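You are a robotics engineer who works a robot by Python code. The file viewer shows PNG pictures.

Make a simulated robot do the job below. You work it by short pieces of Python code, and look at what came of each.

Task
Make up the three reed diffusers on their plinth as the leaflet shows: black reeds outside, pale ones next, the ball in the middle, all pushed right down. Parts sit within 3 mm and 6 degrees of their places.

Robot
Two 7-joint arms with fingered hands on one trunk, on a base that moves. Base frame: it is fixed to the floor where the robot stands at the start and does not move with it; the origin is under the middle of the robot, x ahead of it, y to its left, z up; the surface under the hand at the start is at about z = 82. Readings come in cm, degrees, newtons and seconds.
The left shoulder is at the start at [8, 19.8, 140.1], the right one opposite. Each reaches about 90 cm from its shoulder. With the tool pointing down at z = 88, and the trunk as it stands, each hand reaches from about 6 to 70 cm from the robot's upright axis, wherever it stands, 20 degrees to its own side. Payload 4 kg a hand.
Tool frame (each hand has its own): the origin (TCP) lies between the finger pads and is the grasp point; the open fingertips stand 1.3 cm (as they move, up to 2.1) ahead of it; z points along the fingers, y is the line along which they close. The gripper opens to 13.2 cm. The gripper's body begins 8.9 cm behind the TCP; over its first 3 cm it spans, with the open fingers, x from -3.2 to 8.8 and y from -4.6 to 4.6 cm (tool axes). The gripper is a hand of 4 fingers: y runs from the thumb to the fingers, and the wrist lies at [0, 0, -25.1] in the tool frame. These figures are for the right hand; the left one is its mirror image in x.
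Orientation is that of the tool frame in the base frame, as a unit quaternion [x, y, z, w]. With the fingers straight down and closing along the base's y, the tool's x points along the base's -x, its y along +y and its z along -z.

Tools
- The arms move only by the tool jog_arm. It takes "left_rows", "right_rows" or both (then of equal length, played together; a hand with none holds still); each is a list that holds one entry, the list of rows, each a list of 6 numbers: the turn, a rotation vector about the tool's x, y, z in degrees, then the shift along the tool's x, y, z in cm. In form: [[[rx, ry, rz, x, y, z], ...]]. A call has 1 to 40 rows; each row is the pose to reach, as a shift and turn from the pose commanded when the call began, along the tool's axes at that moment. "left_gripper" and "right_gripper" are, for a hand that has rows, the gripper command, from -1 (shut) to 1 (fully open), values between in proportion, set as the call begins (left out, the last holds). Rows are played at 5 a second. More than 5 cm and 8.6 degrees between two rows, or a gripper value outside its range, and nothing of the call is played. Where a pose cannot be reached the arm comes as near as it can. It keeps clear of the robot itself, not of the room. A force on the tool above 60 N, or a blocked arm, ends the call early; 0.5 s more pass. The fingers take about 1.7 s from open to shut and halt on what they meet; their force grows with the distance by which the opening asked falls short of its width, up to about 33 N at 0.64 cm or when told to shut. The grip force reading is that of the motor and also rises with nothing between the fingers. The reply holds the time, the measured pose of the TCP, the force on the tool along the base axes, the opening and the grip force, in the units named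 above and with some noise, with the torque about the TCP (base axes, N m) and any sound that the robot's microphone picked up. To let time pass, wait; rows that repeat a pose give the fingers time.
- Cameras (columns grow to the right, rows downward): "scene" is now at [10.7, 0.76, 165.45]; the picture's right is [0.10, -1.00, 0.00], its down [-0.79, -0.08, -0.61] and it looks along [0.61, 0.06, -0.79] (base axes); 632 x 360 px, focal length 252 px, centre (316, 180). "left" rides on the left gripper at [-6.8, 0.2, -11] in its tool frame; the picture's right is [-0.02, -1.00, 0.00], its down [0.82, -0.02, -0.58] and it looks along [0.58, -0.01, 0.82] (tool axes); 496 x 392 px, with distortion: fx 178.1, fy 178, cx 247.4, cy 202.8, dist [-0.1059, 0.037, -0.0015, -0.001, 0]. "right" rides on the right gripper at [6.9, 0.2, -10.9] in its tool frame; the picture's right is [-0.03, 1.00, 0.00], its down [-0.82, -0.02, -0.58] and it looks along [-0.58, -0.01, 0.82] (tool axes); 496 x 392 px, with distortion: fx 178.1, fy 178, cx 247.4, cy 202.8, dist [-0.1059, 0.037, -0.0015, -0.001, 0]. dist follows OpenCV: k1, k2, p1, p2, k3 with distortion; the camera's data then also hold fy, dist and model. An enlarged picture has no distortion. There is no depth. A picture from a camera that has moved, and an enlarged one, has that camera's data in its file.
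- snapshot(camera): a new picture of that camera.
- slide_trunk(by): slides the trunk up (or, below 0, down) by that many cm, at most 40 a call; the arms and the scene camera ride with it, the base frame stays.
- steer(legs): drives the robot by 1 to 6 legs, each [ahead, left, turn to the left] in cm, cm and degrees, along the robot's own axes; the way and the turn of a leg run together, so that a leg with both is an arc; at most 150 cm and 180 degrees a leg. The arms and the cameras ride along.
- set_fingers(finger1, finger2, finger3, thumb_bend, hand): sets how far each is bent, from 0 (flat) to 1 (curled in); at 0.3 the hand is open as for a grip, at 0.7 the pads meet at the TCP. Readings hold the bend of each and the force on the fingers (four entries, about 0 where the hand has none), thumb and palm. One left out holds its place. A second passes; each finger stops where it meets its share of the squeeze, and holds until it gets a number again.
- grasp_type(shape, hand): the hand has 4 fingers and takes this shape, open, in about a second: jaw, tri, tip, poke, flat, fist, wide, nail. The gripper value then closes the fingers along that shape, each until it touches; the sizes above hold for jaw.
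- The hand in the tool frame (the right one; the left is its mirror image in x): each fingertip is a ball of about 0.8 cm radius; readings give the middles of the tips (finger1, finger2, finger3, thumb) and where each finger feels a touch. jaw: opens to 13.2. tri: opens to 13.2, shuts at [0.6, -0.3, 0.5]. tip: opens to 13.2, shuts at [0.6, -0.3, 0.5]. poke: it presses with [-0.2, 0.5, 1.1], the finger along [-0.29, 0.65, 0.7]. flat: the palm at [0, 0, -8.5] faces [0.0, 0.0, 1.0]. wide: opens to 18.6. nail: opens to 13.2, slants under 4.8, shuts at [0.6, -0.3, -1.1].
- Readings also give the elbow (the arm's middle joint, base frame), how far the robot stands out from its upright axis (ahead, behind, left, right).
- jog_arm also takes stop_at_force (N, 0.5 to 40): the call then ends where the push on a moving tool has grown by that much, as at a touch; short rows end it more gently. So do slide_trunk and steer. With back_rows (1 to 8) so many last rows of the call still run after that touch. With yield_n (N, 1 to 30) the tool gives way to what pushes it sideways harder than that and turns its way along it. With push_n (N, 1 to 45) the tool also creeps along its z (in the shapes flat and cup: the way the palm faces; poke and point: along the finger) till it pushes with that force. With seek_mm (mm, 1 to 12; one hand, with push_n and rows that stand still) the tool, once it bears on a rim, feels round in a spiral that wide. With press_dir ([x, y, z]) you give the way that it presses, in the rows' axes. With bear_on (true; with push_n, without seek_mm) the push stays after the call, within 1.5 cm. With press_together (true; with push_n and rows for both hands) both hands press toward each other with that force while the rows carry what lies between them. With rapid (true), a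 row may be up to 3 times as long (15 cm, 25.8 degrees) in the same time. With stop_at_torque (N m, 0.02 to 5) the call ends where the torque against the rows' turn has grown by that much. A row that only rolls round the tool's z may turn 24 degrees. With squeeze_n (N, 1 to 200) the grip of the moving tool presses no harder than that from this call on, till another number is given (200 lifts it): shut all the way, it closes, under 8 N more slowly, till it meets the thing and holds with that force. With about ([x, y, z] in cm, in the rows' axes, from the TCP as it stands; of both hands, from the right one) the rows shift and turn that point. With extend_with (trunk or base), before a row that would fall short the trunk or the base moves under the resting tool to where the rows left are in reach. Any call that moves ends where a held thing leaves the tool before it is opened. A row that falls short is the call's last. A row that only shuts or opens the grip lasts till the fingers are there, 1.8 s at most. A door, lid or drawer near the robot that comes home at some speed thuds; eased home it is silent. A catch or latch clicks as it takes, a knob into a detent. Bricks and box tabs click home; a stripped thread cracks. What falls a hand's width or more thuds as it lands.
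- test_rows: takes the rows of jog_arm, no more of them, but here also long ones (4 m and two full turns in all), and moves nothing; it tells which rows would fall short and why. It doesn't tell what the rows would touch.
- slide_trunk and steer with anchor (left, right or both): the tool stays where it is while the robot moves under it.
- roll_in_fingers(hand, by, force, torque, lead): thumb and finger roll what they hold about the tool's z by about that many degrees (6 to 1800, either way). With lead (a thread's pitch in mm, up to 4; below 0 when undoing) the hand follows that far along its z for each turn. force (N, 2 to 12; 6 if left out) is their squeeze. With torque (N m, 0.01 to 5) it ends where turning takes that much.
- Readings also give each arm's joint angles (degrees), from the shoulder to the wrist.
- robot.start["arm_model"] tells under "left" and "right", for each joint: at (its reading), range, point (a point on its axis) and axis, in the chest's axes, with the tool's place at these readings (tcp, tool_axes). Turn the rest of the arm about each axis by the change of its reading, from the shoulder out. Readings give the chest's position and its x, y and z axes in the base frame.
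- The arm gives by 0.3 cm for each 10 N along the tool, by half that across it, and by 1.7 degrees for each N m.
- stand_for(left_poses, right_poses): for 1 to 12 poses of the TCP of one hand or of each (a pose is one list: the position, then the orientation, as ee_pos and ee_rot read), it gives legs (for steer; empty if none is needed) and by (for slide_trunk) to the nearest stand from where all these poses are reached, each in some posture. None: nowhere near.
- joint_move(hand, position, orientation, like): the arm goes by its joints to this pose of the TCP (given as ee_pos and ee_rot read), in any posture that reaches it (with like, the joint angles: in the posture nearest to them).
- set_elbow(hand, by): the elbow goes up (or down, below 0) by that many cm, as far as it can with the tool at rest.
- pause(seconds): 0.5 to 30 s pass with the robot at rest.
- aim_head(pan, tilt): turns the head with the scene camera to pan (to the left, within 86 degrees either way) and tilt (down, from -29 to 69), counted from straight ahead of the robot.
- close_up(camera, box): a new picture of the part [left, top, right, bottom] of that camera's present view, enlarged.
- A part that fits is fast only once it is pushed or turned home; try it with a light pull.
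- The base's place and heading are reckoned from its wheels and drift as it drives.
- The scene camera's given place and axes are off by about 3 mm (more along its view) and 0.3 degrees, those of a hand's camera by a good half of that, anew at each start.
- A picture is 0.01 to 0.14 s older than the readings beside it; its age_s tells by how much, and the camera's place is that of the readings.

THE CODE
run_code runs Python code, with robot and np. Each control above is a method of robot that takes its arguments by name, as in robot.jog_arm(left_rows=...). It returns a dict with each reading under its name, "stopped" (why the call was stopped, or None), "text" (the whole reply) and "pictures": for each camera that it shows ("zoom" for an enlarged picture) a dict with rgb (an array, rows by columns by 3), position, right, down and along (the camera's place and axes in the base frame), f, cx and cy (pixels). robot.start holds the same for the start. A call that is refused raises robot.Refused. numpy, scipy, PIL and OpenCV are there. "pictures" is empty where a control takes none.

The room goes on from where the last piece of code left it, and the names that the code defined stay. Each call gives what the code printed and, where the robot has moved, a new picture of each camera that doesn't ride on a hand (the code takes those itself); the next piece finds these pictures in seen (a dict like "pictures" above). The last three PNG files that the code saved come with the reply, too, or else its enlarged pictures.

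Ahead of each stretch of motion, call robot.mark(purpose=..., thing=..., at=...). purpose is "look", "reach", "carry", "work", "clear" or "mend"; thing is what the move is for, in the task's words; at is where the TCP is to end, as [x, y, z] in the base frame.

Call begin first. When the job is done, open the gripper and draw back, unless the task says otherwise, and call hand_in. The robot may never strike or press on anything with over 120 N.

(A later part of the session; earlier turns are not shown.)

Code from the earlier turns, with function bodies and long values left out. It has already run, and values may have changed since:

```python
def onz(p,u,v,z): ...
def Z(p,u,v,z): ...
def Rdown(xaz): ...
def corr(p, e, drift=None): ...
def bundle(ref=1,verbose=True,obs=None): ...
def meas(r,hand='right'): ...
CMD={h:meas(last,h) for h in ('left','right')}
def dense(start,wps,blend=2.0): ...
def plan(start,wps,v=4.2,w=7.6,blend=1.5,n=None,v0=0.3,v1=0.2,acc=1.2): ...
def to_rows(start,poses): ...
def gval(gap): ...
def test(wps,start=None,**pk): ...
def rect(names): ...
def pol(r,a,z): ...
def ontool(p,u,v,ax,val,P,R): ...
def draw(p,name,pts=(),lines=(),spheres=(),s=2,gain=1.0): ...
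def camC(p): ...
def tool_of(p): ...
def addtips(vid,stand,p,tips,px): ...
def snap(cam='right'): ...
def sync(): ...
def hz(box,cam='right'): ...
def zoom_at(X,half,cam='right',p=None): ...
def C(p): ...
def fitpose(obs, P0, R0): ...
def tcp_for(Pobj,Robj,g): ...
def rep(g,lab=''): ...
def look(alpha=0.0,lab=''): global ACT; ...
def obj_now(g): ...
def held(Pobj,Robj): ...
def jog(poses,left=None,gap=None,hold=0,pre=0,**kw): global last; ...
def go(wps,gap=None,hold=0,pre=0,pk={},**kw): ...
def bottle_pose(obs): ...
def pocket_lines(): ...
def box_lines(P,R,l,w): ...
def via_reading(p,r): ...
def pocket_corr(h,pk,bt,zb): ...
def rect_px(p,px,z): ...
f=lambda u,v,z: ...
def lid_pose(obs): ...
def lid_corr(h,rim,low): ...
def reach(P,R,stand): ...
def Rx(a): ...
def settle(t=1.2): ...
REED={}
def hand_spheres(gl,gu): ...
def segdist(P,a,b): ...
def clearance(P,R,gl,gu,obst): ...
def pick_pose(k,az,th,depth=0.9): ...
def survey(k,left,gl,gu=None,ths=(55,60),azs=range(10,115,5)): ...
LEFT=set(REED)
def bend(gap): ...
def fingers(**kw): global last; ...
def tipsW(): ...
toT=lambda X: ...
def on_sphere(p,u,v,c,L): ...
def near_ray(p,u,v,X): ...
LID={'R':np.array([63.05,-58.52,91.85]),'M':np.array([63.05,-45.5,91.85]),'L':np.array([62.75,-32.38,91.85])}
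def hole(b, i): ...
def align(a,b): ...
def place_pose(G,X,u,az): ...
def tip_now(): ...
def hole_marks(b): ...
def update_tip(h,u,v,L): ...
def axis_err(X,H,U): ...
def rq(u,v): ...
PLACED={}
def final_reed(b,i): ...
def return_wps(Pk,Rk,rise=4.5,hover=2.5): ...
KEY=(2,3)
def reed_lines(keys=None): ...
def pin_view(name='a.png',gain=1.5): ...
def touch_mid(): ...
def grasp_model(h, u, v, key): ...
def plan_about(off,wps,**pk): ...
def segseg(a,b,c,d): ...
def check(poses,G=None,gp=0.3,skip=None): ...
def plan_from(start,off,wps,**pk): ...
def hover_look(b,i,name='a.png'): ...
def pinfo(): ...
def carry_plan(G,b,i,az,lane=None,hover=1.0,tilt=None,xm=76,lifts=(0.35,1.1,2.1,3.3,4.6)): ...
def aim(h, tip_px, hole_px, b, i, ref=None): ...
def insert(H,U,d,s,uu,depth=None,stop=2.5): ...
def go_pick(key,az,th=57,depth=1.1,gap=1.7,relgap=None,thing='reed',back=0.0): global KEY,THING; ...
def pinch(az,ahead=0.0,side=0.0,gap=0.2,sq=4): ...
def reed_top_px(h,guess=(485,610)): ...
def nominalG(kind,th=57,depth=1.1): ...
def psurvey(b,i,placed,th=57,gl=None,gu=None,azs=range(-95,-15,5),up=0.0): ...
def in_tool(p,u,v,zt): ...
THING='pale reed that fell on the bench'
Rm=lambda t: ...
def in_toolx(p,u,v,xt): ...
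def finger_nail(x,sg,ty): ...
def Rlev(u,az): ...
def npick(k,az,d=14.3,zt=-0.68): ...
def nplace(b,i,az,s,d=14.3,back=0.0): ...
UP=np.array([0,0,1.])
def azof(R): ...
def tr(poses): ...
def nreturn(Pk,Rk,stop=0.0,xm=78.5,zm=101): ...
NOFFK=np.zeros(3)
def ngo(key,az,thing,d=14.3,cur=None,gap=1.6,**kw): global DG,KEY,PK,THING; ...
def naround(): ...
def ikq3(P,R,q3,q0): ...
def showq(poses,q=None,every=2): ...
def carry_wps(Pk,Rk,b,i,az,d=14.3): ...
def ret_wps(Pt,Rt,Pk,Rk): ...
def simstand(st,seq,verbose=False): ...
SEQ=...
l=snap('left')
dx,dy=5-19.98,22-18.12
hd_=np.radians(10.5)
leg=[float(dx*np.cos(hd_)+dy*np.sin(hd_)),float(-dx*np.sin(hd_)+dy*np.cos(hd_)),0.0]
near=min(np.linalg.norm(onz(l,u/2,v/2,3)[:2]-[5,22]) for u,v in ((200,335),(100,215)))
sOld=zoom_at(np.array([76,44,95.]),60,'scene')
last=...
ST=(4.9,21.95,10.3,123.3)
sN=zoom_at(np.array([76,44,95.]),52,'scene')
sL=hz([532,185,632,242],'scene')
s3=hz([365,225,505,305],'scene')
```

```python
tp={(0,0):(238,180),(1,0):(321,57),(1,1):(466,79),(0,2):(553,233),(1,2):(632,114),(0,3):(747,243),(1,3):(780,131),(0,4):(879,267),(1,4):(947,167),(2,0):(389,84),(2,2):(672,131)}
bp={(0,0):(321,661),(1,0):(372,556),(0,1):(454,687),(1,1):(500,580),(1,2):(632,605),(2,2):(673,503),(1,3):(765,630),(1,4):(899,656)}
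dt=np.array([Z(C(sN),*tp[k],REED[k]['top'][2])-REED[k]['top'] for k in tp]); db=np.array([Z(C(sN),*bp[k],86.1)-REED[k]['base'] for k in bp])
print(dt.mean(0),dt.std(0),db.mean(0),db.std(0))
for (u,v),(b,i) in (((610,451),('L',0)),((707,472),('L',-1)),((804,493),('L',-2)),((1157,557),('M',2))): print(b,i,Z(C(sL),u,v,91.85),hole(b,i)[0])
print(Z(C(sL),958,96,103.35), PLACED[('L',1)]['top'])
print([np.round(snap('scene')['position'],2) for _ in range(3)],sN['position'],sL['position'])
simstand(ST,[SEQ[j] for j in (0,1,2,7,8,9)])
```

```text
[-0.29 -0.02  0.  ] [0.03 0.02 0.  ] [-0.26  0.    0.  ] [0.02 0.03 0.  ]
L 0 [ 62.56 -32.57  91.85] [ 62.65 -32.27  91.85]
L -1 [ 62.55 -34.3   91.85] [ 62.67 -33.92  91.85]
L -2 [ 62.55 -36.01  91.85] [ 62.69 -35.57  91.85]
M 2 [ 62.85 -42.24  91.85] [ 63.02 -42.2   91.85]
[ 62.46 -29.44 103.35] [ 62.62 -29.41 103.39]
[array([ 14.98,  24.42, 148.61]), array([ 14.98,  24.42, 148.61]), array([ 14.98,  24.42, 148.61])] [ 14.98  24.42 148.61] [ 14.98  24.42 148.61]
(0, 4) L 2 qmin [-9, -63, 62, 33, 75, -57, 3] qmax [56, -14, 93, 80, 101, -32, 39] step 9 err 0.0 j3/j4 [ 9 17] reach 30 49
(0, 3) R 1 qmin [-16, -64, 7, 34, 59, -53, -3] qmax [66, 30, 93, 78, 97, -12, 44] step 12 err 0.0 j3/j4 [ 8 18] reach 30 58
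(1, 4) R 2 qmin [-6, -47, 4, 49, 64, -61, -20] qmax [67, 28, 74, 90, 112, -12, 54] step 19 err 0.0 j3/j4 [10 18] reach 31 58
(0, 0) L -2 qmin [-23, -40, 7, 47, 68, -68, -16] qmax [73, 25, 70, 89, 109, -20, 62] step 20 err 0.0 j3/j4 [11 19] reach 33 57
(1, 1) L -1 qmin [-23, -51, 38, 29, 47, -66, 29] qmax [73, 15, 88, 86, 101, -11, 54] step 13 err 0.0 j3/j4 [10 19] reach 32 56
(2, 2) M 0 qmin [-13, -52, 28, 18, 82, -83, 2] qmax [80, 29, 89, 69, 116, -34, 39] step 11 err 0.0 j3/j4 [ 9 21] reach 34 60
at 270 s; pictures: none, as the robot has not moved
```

```python
for k in REED: REED[k]['top']=REED[k]['top']+[-0.25,0,0]; REED[k]['base']=REED[k]['base']+[-0.25,0,0]
LID['L']=np.array([62.56,-32.55,91.85]); LID['M']=np.array([62.87,-45.68,91.85]); LID['R']=LID['R']+[-0.15,-0.2,0]
for k in list(PLACED): PLACED[k]=final_reed(*k)
def carry_wps(Pk,Rk,b,i,az,d=14.3,Pe=None,Re=None):
    if Pe is None: Pe,Re=nplace(b,i,az,1.0,d)
    a1=azof(Rk); zc=max(Pe[2]+2.2,109.3) if Pe[1]<-33 else Pe[2]+1.5
    P1=Pk+Rk[:,0]*6.5-Rk[:,2]*3.0
    wps=[(Pk+Rk[:,0]*4.6,Rk),(P1,Rk),(np.r_[min(P1[0],72),min(P1[1]-6,29),zc-2.5],Rlev(UP,a1-3)),(np.array([77,6,zc]),Rlev(UP,0.62*a1))]
    if Pe[1]<-33: wps+=[(np.r_[70.5,Pe[1]+7,zc],Rlev(Re[:,0],0.85*az)),(np.r_[Pe[0]+2,Pe[1]+0.3,zc-0.6],Re)]
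    else: wps+=[(Pe+[3,3,1.3],Re)]
    return wps+[(Pe,Re)]
def ret_wps(Pt,Rt,Pk,Rk):
    a0=azof(Rt); a1=azof(Rk); wps=[(Pt-Rt[:,2]*2.0,Rt)]
    P1=Pt-Rt[:,2]*6.5; P1[0]=min(P1[0],58.5)
    if Pt[1]<-33: wps+=[(P1,Rlev(UP,a0)),(np.array([59,-23.5,98.5]),Rlev(UP,0.1*a0))]
    else: wps+=[(np.array([60,Pt[1]+5.5,98.5]),Rlev(UP,a0*0.4))]
    return wps+[(np.array([73,2,99.]),Rlev(UP,0.55*a1)),(Pk-Rk[:,2]*7,Rk),(Pk-Rk[:,2]*2.5,Rk),(Pk,Rk)]
def ngo(key,az,thing,d=14.3,gap=1.6,wps=None,pre=2):
    global KEY,THING,PK,DG
    Pk,Rk=npick(key,az,d); w=ret_wps(*CMD['right'],Pk-NOFFK,Rk)
    if wps is not None: w=wps+w[-3:]
    poses=plan(CMD['right'],w[:-1],blend=1.0,v=4.4,v1=1.0,w=7.0); poses+=plan(poses[-1],w[-1:],v=1.1,v0=1.0,acc=0.5)
    c0=check(poses,None,gap,key)
    if not (c0[0]>0.05 and c0[2]) or len(poses)+pre+1>40: print('NOT RUN'); return None
    KEY=key; THING=thing; PK=(Pk,Rk); DG=d
    robot.mark(purpose='reach',thing=thing,at=Pk.tolist())
    r=jog(poses,gap=gap,pre=pre,hold=1)
    if r['stopped']: return None
    return naround()
simstand(ST,[SEQ[j] for j in (0,1,2,7,8,9)])
res=ngo((0,4),50,'black reed',wps=[(np.array([74.5,2,99.]),Rlev(UP,27))],pre=0)
```

```text
(0, 4) L 2 qmin [-9, -48, 64, 34, 71, -57, 1] qmax [57, -15, 93, 64, 101, -26, 33] step 7 err 0.0 j3/j4 [10 23] reach 36 49
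(0, 3) R 1 qmin [-16, -46, 10, 22, 64, -52, -6] qmax [66, 29, 92, 67, 98, -11, 38] step 12 err 0.0 j3/j4 [10 21] reach 38 58
(1, 4) R 2 qmin [-6, -37, 6, 44, 63, -60, -21] qmax [68, 28, 73, 75, 113, -13, 46] step 19 err 0.0 j3/j4 [11 22] reach 39 58
(0, 0) L -2 qmin [-23, -32, 9, 45, 71, -66, -17] qmax [69, 25, 70, 81, 110, -20, 64] step 19 err 0.0 j3/j4 [12 22] reach 39 57
(1, 1) L -1 qmin [-23, -34, 40, 26, 52, -65, 28] qmax [73, 14, 84, 77, 102, -11, 48] step 13 err 0.0 j3/j4 [12 22] reach 39 56
(2, 2) M 0 qmin [-13, -40, 30, 16, 86, -78, 1] qmax [76, 29, 86, 64, 116, -34, 39] step 11 err 0.0 j3/j4 [11 23] reach 40 60
20 rows; hand (np.float64(2.05), 19, "((0, 3), 'lo-1_0')") reed (9,) every row is in reach
t 274.5 rows 21 pos [72.38 36.7  97.12] F [1.0, 0.6, -0.4] gap 1.52 fing [0.0, 0.0, 0.0, 0.1, 0.0, 0.1] q [-9, -14, 68, 40, 90, -36, 19] chest 123.44 
['stops so far: 1']
actual [72.25 36.88 97.13] minus cmd [ 0.06 -0.01  0.05] [ 0.22  0.   -0.26]
target in tool [-0.05 -0.16  0.  ] act-cmd [ 0.12 -0.1   0.05] [[1.74, 1.63, -1.2], [-1.76, 1.47, -1.01], [-1.87, -1.62, -1.11], [1.82, -1.61, -1.09]]
at 275 s; pictures: scene, a.png, b.png, c.png
```

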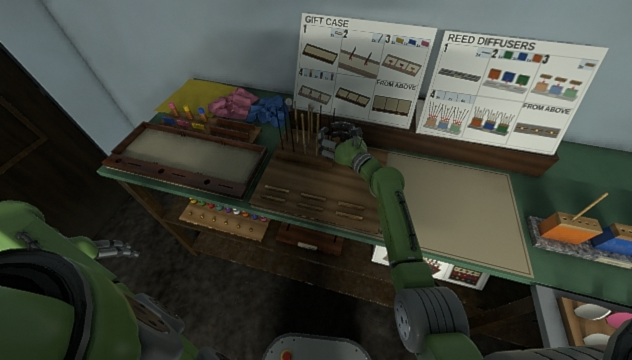

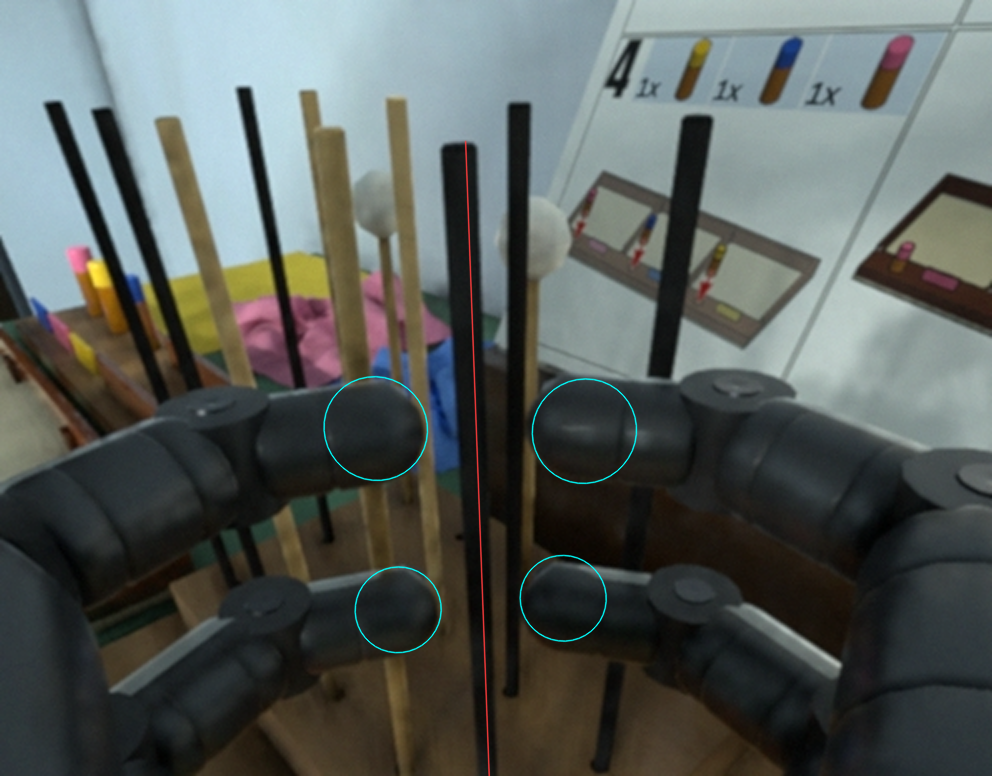

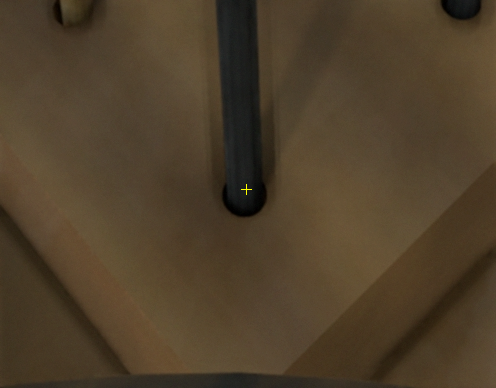

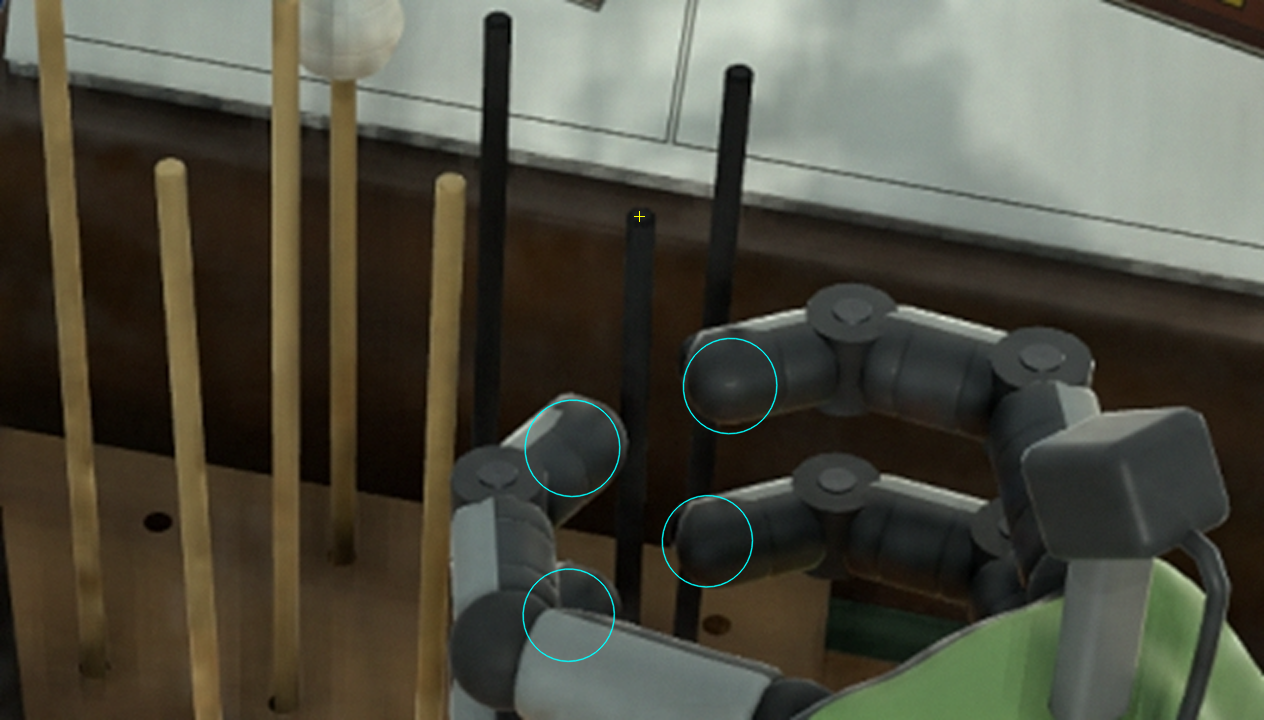

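```python
def nclose(dy=0.0,dz=0.0,n=6,sq=5):
    Pt,Rt=CMD['right']; P=Pt+Rt[:,1]*dy+Rt[:,2]*dz
    r=jog([(P,Rt)]*n,gap=0,squeeze_n=sq); settle(0.8); pinfo(); print(last['right_fingertips']); look(0,'closed')
    h=hz([190,130,310,225]); draw(C(h),'a.png',gain=2.0)
    o=REED[KEY]; hs=zoom_at(o['top']-[0,0,4.5],26,'scene'); draw(C(hs),'c.png',gain=1.8,s=1); return h
h=nclose(-0.1,0.0)
```

```text
t 275.8 rows 6 pos [72.27 36.86 97.19] F [-0.1, 0.1, 0.0] gap 0.0 fing [0.1, 0.0, 0.0, 0.0, 0.0, 0.1] q [-9, -14, 68, 40, 90, -36, 19] chest 123.44 
['stops so far: 1']
tips [1.75, 0.55, -1.12] [1.79, -0.76, -1.17] ff [0.1, 0.0, 0.0, 0.0, 0.0, 0.1] grip 5.4 gap 0.0 []
[[1.75, 0.55, -1.12], [-1.79, 0.6, -1.21], [-1.78, -0.64, -1.23], [1.79, -0.76, -1.17]]
actual [72.13 36.77 97.14] minus cmd [ 0.01 -0.18  0.06] [ 0.15 -0.08 -0.29]
at 276 s; pictures: scene, a.png, c.png
```

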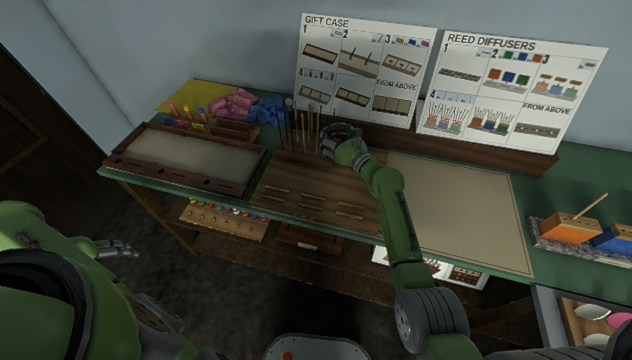

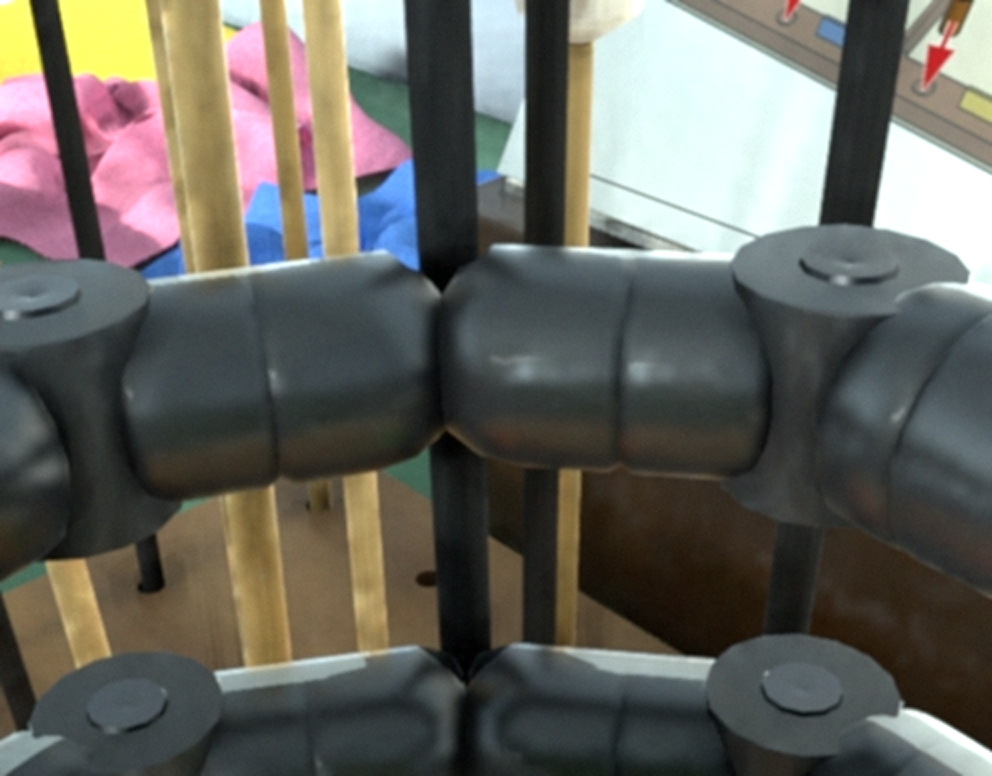

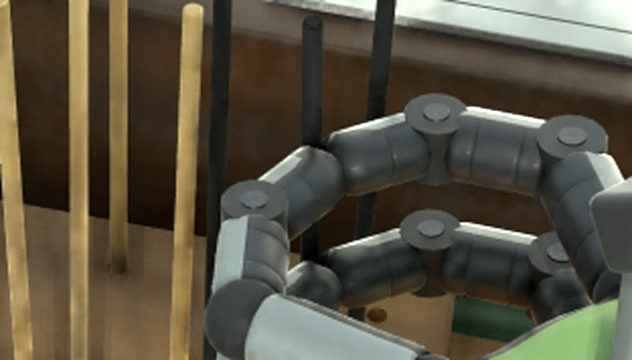

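```python
o=REED[KEY]; hs=zoom_at(o['top']-[0,0,3],36,'scene'); draw(C(hs),'c.png',gain=1.6,pts=[o['top']],spheres=[(t,0.8) for t in tipsW()])
h=hz([130,70,370,260]); draw(C(h),'a.png',gain=1.6,lines=[[o['base'],o['top']]],spheres=[(t,0.8) for t in tipsW()])
h2=hz([215,195,281,247]); draw(C(h2),'b.png',gain=3.0)
print(last['text'])
```

```text
time: 275.8
left_ee_pos: [19.16, 81.12, 84.61]
left_ee_rot: [-0.572, 0.82, 0.0, 0.001]
left_wrist_force: [0.6, -0.3, 0.1]
left_mean force: [0.17, 0.02, 0.04]
left_ft_torque: [-0.02, -0.02, 0.0]
left_finger_gap: 13.17
left_gripper_force: 0.2
left_shape: jaw
left_bend: [0.3, 0.3, 0.3, 0.3]
left_finger forces: [0.0, 0.1, 0.0, 0.0, 0.1, 0.0]
left_fingertips: [[-1.83, 7.33, 0.53], [1.85, 7.36, 0.56], [1.78, -7.35, 0.51], [-1.82, -7.41, 0.54]]
left_joint angles: [65.0, -24.0, 85.2, 47.9, 54.3, -140.2, 138.7]
left_elbow: [11.52, 52.05, 103.24]
right_ee_pos: [72.27, 36.86, 97.19]
right_ee_rot: [0.654, 0.301, 0.63, -0.293]
right_wrist_force: [-0.1, 0.1, 0.0]
right_mean force: [-0.03, 0.0, 0.23]
right_ft_torque: [0.02, 0.02, 0.02]
right_finger_gap: 0.0
right_gripper_force: 5.4
right_shape: nail
right_bend: [0.76, 0.76, 0.75, 0.86]
right_finger forces: [0.1, 0.0, 0.0, 0.0, 0.0, 0.1]
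right_fingertips: [[1.75, 0.55, -1.12], [-1.79, 0.6, -1.21], [-1.78, -0.64, -1.23], [1.79, -0.76, -1.17]]
right_joint angles: [-8.8, -14.3, 67.7, 39.7, 90.2, -36.0, 18.8]
right_elbow: [26.93, 7.48, 100.13]
right joints allow a turn about the tool's z of: [180.0, -210.0]
trunk travel left (down, up): [-64.2, 19.8]
robot x, y, heading: [5.08, 22.16, 10.3]
stands out: [70.9, 27.5, 64.6, 27.5]
chest position: [4.82, 21.85, 123.44]
chest axes: [[0.9839, 0.1787, -0.0016], [-0.1787, 0.9839, -0.001], [0.0014, 0.0013, 1.0]]
head pan, tilt: [5.5, 52.2]
stops so far: 1
at 276 s; pictures: c.png, a.png, b.png
```

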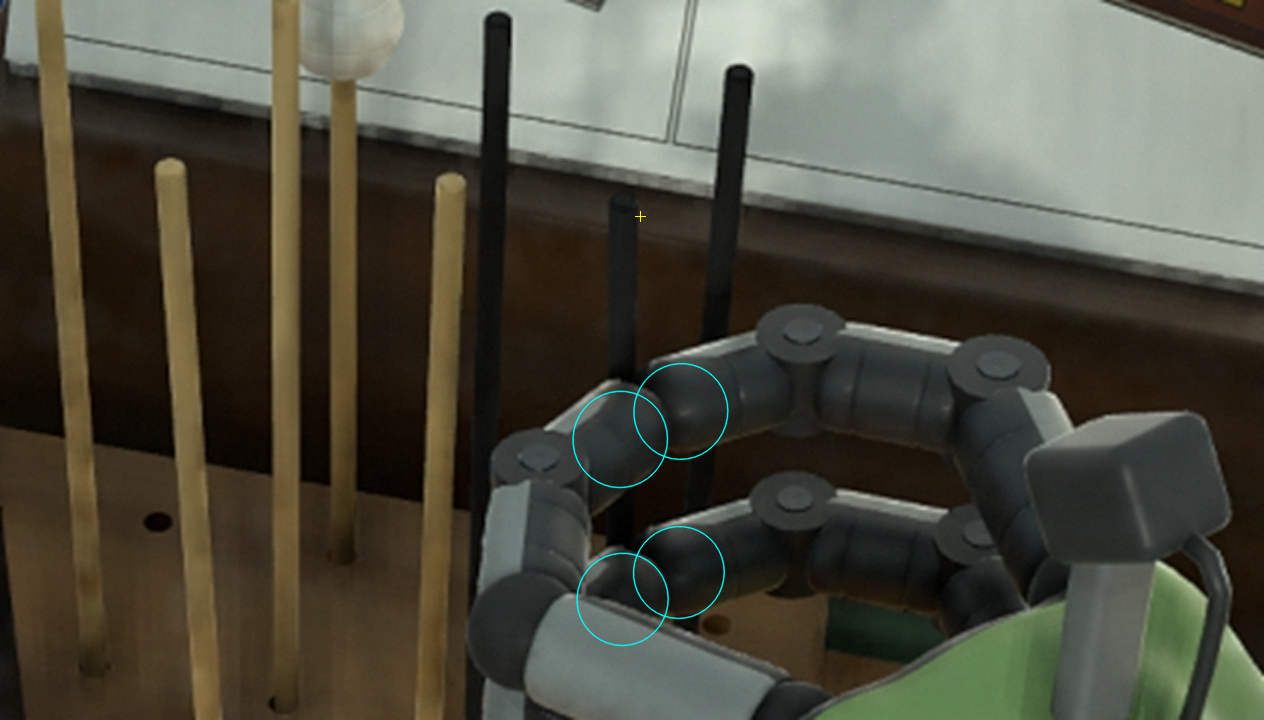

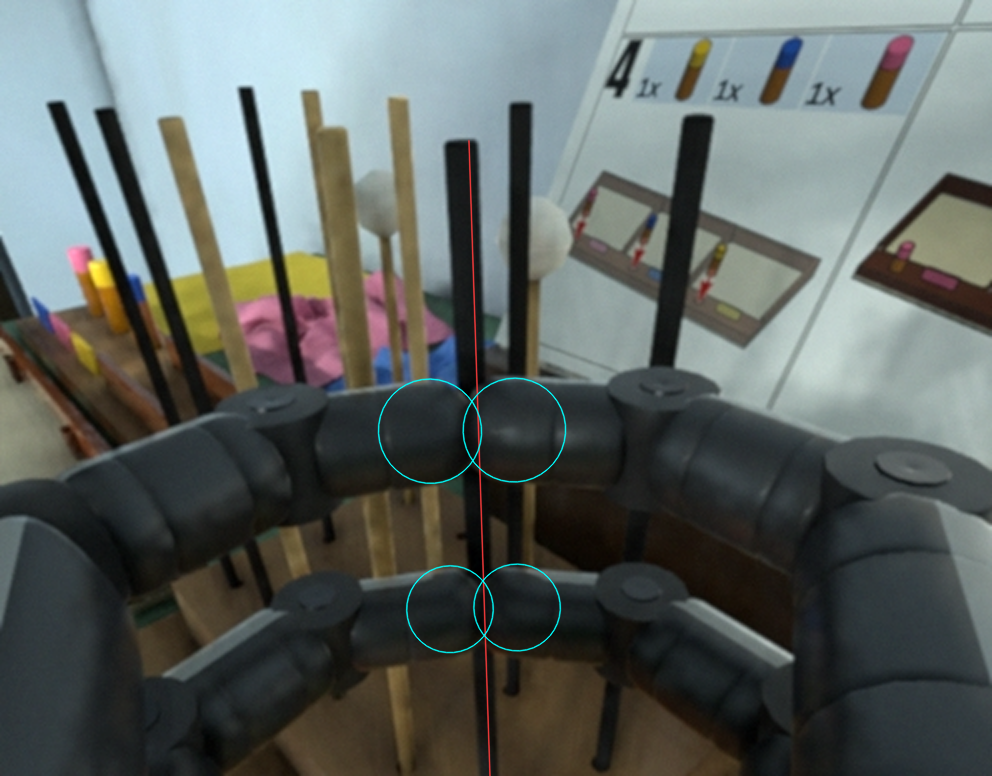

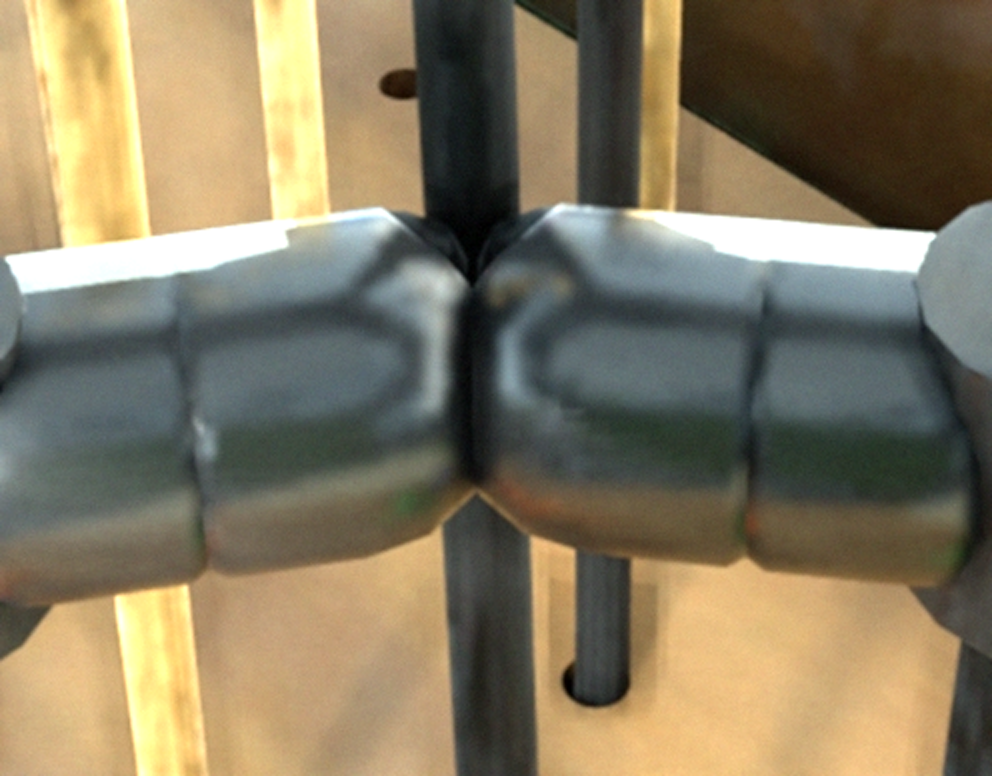

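```python
robot.mark(purpose='mend',thing='black reed',at=(PK[0]+PK[1][:,2]*0.85).tolist())
Pt,Rt=CMD['right']
r=jog([(Pt+Rt[:,2]*t,Rt) for t in (0,0,0.3,0.65,0.85,0.85)],gap=1.6); settle(); look(0,'around2')
def nviews():
    tw=tipsW(); M=np.mean(tw,0)
    h=hz([205,152,285,232]); draw(C(h),'a.png',gain=2.2)
    hs=zoom_at(M,18,'scene'); draw(C(hs),'c.png',gain=2.2); return h,hs
h,hs=nviews(); print(last['right_fingertips'])
```

```text
t 277.9 rows 6 pos [72.92 37.56 97.13] F [0.3, 0.3, -0.3] gap 1.55 fing [0.0, 0.1, 0.0, 0.1, 0.0, 0.0] q [-9, -12, 66, 39, 90, -35, 18] chest 123.44 
['stops so far: 1']
actual [72.78 37.54 96.91] minus cmd [ 0.12 -0.07 -0.13] [ 0.21 -0.01 -0.26]
[[1.77, 1.62, -1.1], [-1.78, 1.64, -1.13], [-1.84, -1.55, -1.08], [1.77, -1.59, -1.17]]
at 278 s; pictures: scene, a.png, c.png
```

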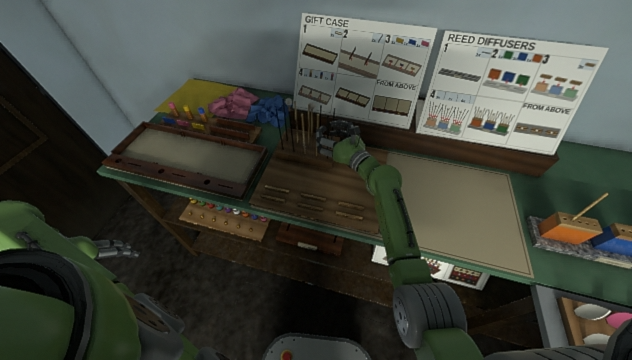

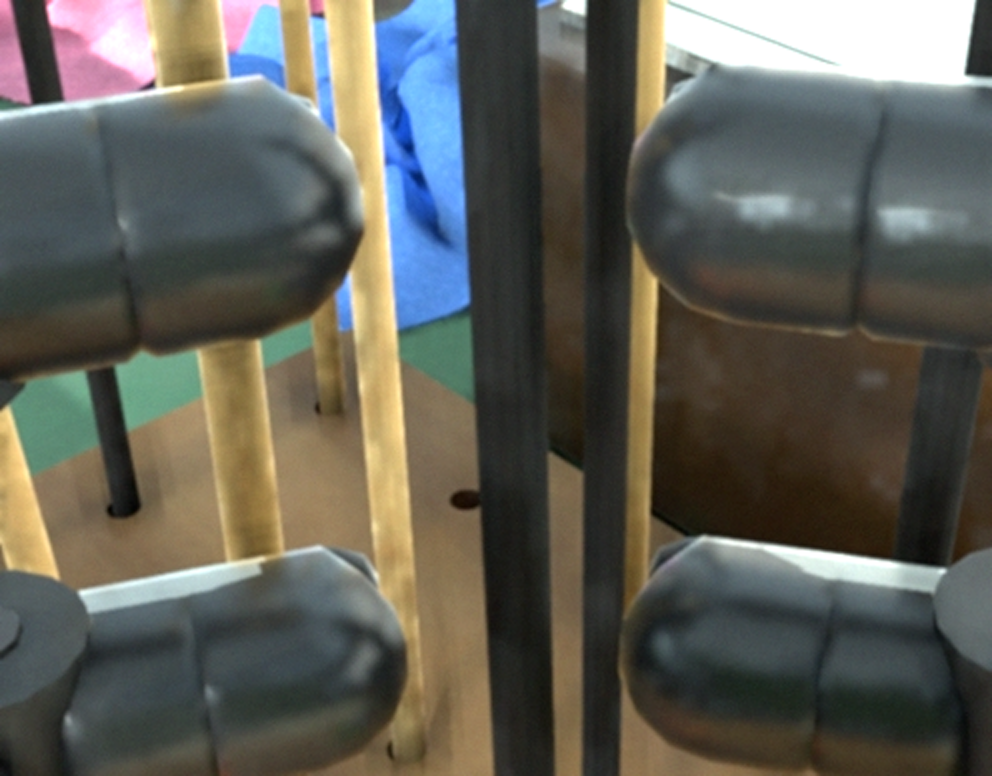

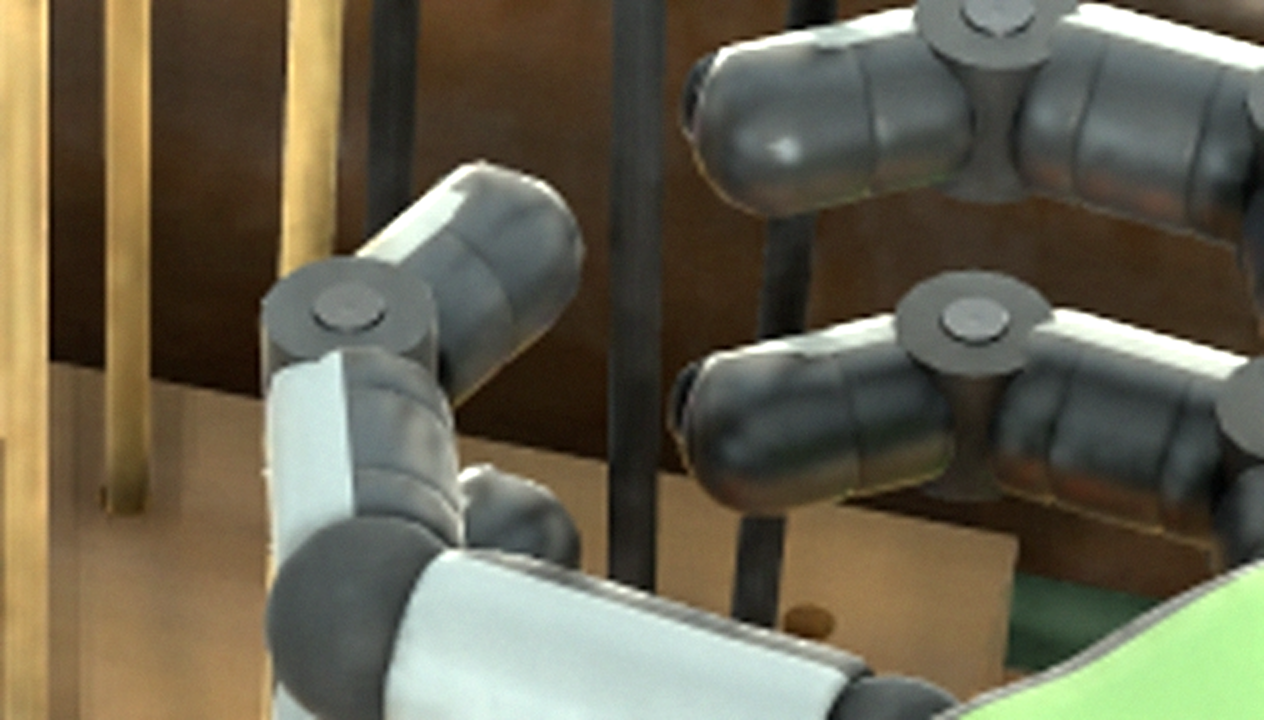

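```python
Pt,Rt=CMD['right']; P=Pt+Rt[:,1]*0.05-Rt[:,2]*0.12
r=jog([(P,Rt)]*5,gap=0.36,squeeze_n=4); pinfo(); print(last['right_fingertips']); settle(0.8)
h,hs=nviews()
```

```text
t 279.1 rows 5 pos [72.76 37.55 97.07] F [0.4, -0.3, 0.9] gap 0.53 fing [1.5, 1.9, 2.1, 0.0, 1.4, 0.0] q [-9, -12, 66, 39, 90, -35, 18] chest 123.44 
['stops so far: 1']
tips [1.83, 0.78, -1.23] [1.84, -0.94, -1.26] ff [1.5, 1.9, 2.1, 0.0, 1.4, 0.0] grip 4.0 gap 0.53 ['right_touch: [[1.77, 0.16, -1.01], [-1.9, 0.15, -1.15], [-1.75, -0.35, -1.07], [1.77, -0.32, -1.02]]']
[[1.83, 0.78, -1.23], [-1.82, 0.79, -1.22], [-1.81, -0.94, -1.2], [1.84, -0.94, -1.26]]
at 279 s; pictures: scene, a.png, c.png
```

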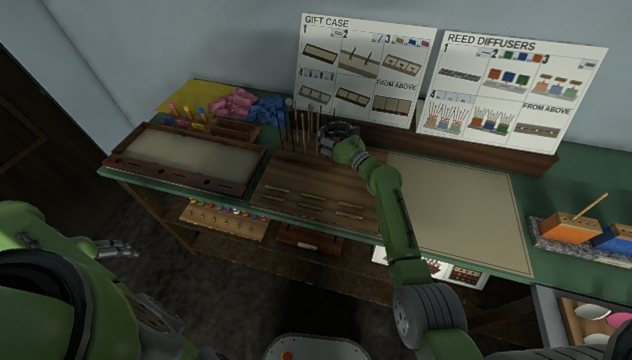

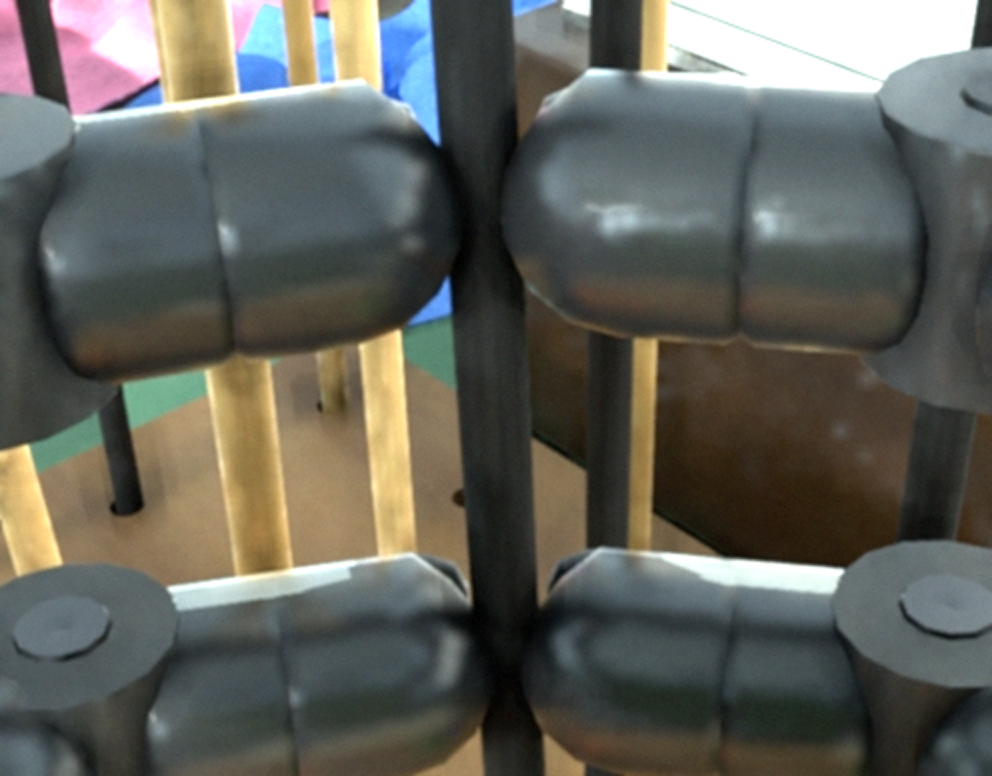

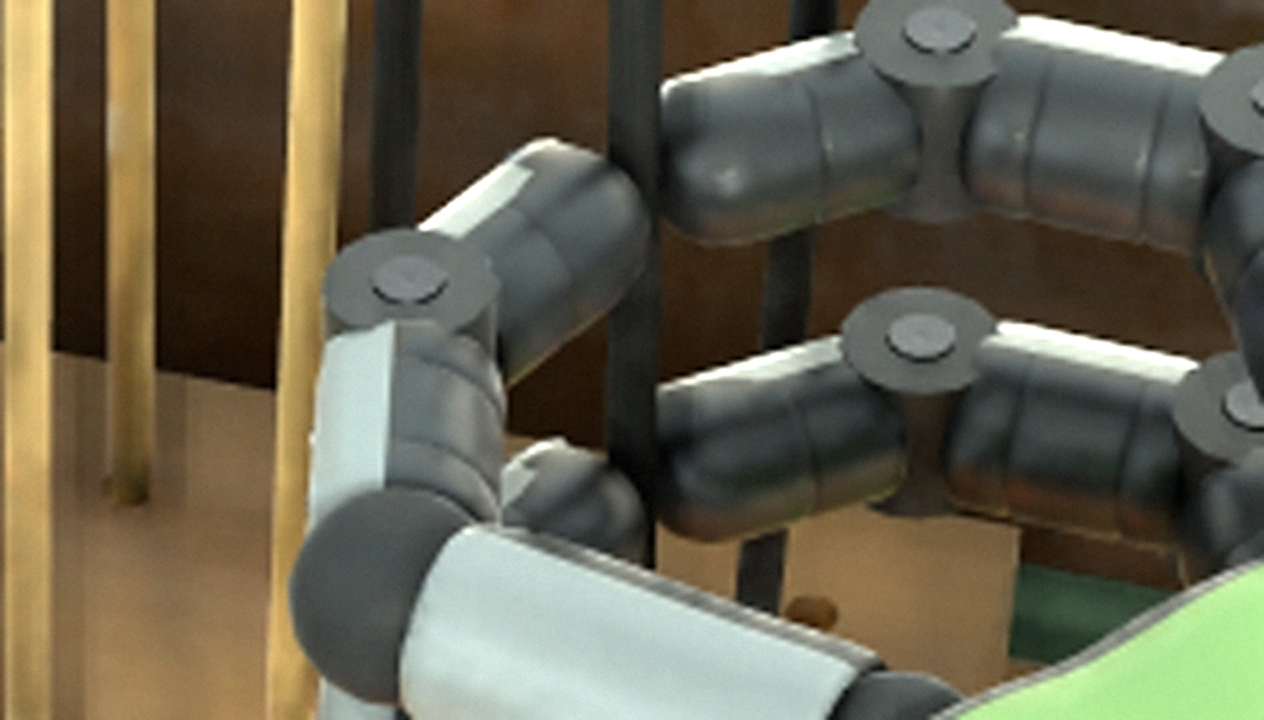

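```python
Pt,Rt=CMD['right']; P0=Pt.copy()
robot.mark(purpose='carry',thing='black reed',at=nplace('L',2,-18,-8.4)[0].tolist())
r=jog([(Pt+Rt[:,0]*t,Rt) for t in (0.3,0.9,1.6,2.0)]); pinfo(); settle(2.5); look(0,'lift')
h,hs=nviews()
hf=hz([160,40,340,182]); draw(C(hf),'b.png',gain=1.5,s=1)
```

```text
t 280.4 rows 4 pos [72.75 37.49 99.17] F [-0.6, -1.0, -0.6] gap 0.42 fing [1.5, 2.0, 2.2, 0.1, 1.5, 0.1] q [-9, -14, 71, 38, 87, -36, 23] chest 123.44 
['stops so far: 1']
tips [1.83, 0.78, -1.23] [1.84, -0.94, -1.26] ff [1.5, 2.0, 2.2, 0.1, 1.5, 0.1] grip 3.7 gap 0.42 ['right_touch: [[1.78, 0.08, -0.99], [-1.9, 0.17, -1.08], [-1.84, -0.3, -1.12], [1.83, -0.43, -0.89]]']
actual [72.6  37.64 99.26] minus cmd [-0.08  0.1   0.21] [ 0.18 -0.08 -0.22]
at 280 s; pictures: scene, a.png, c.png, b.png
```

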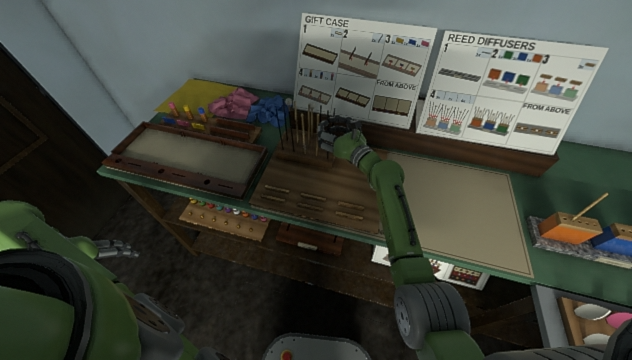

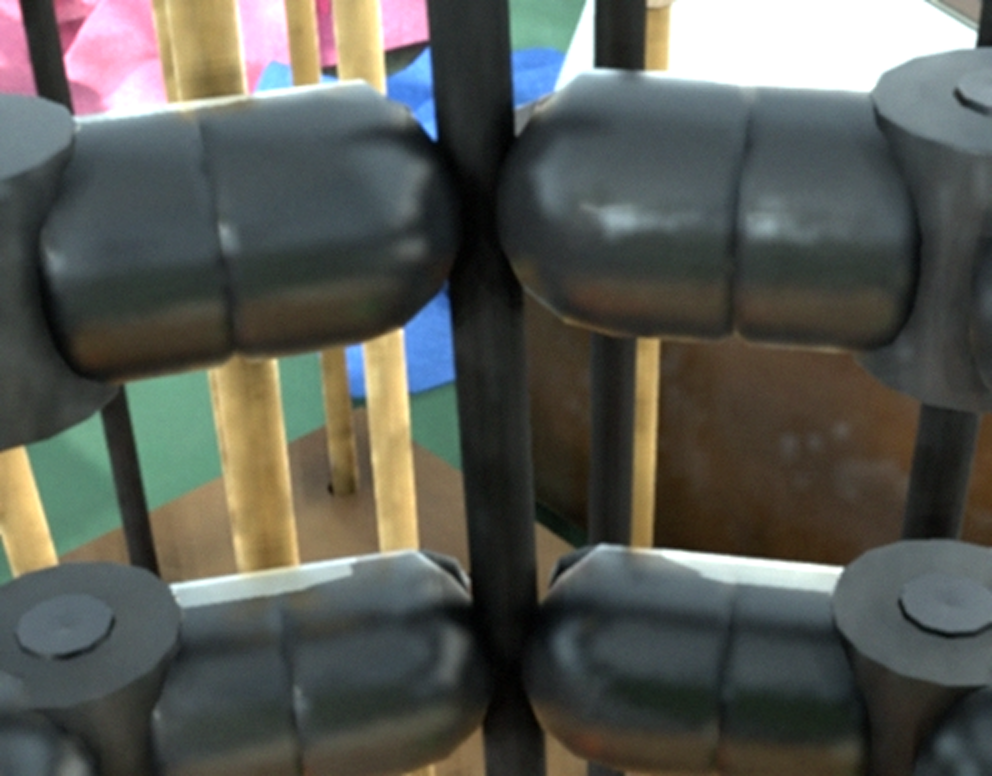

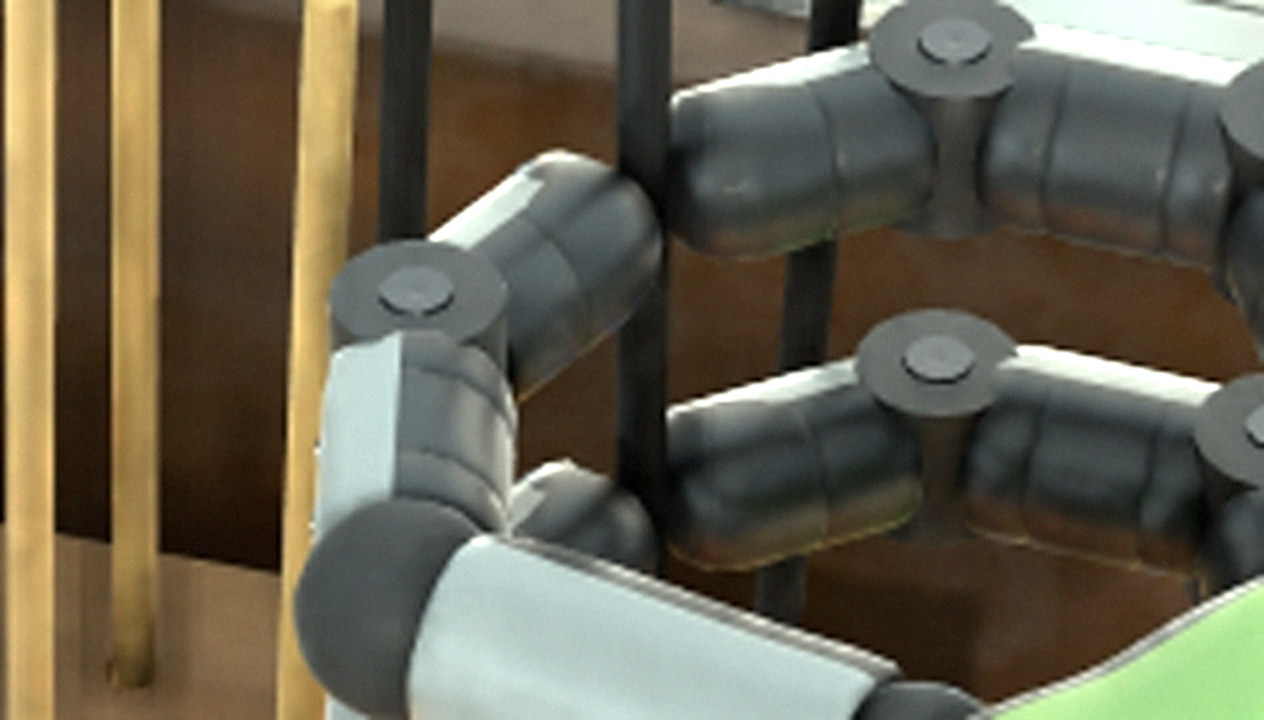

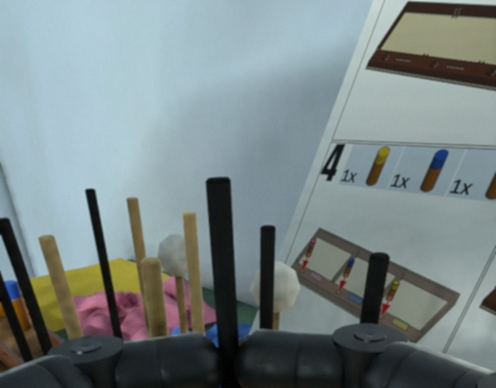

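```python
Pt,Rt=CMD['right']
r=jog([(Pt+Rt[:,0]*t,Rt) for t in (0.1,0.2,0.3,0.3)],gap=0,squeeze_n=3); pinfo(); settle(1.5); look(0,'lift')
h,hs=nviews()
```

```text
t 281.2 rows 4 pos [72.88 37.54 99.48] F [0.1, -0.2, -1.1] gap 0.4 fing [1.2, 2.0, 2.1, 0.0, 1.2, 0.0] q [-9, -14, 71, 38, 86, -36, 23] chest 123.44 
['stops so far: 1']
tips [1.83, 0.78, -1.23] [1.83, -0.97, -1.1] ff [1.2, 2.0, 2.1, 0.0, 1.2, 0.0] grip 2.6 gap 0.4 ['right_touch: [[1.85, 0.22, -1.05], [-1.86, 0.21, -1.02], [-1.8, -0.37, -0.98], [1.78, -0.32, -0.93]]']
actual [72.76 37.54 99.47] minus cmd [ 0.07 -0.01  0.13] [ 0.15  0.   -0.28]
at 281 s; pictures: scene, a.png, c.png
```

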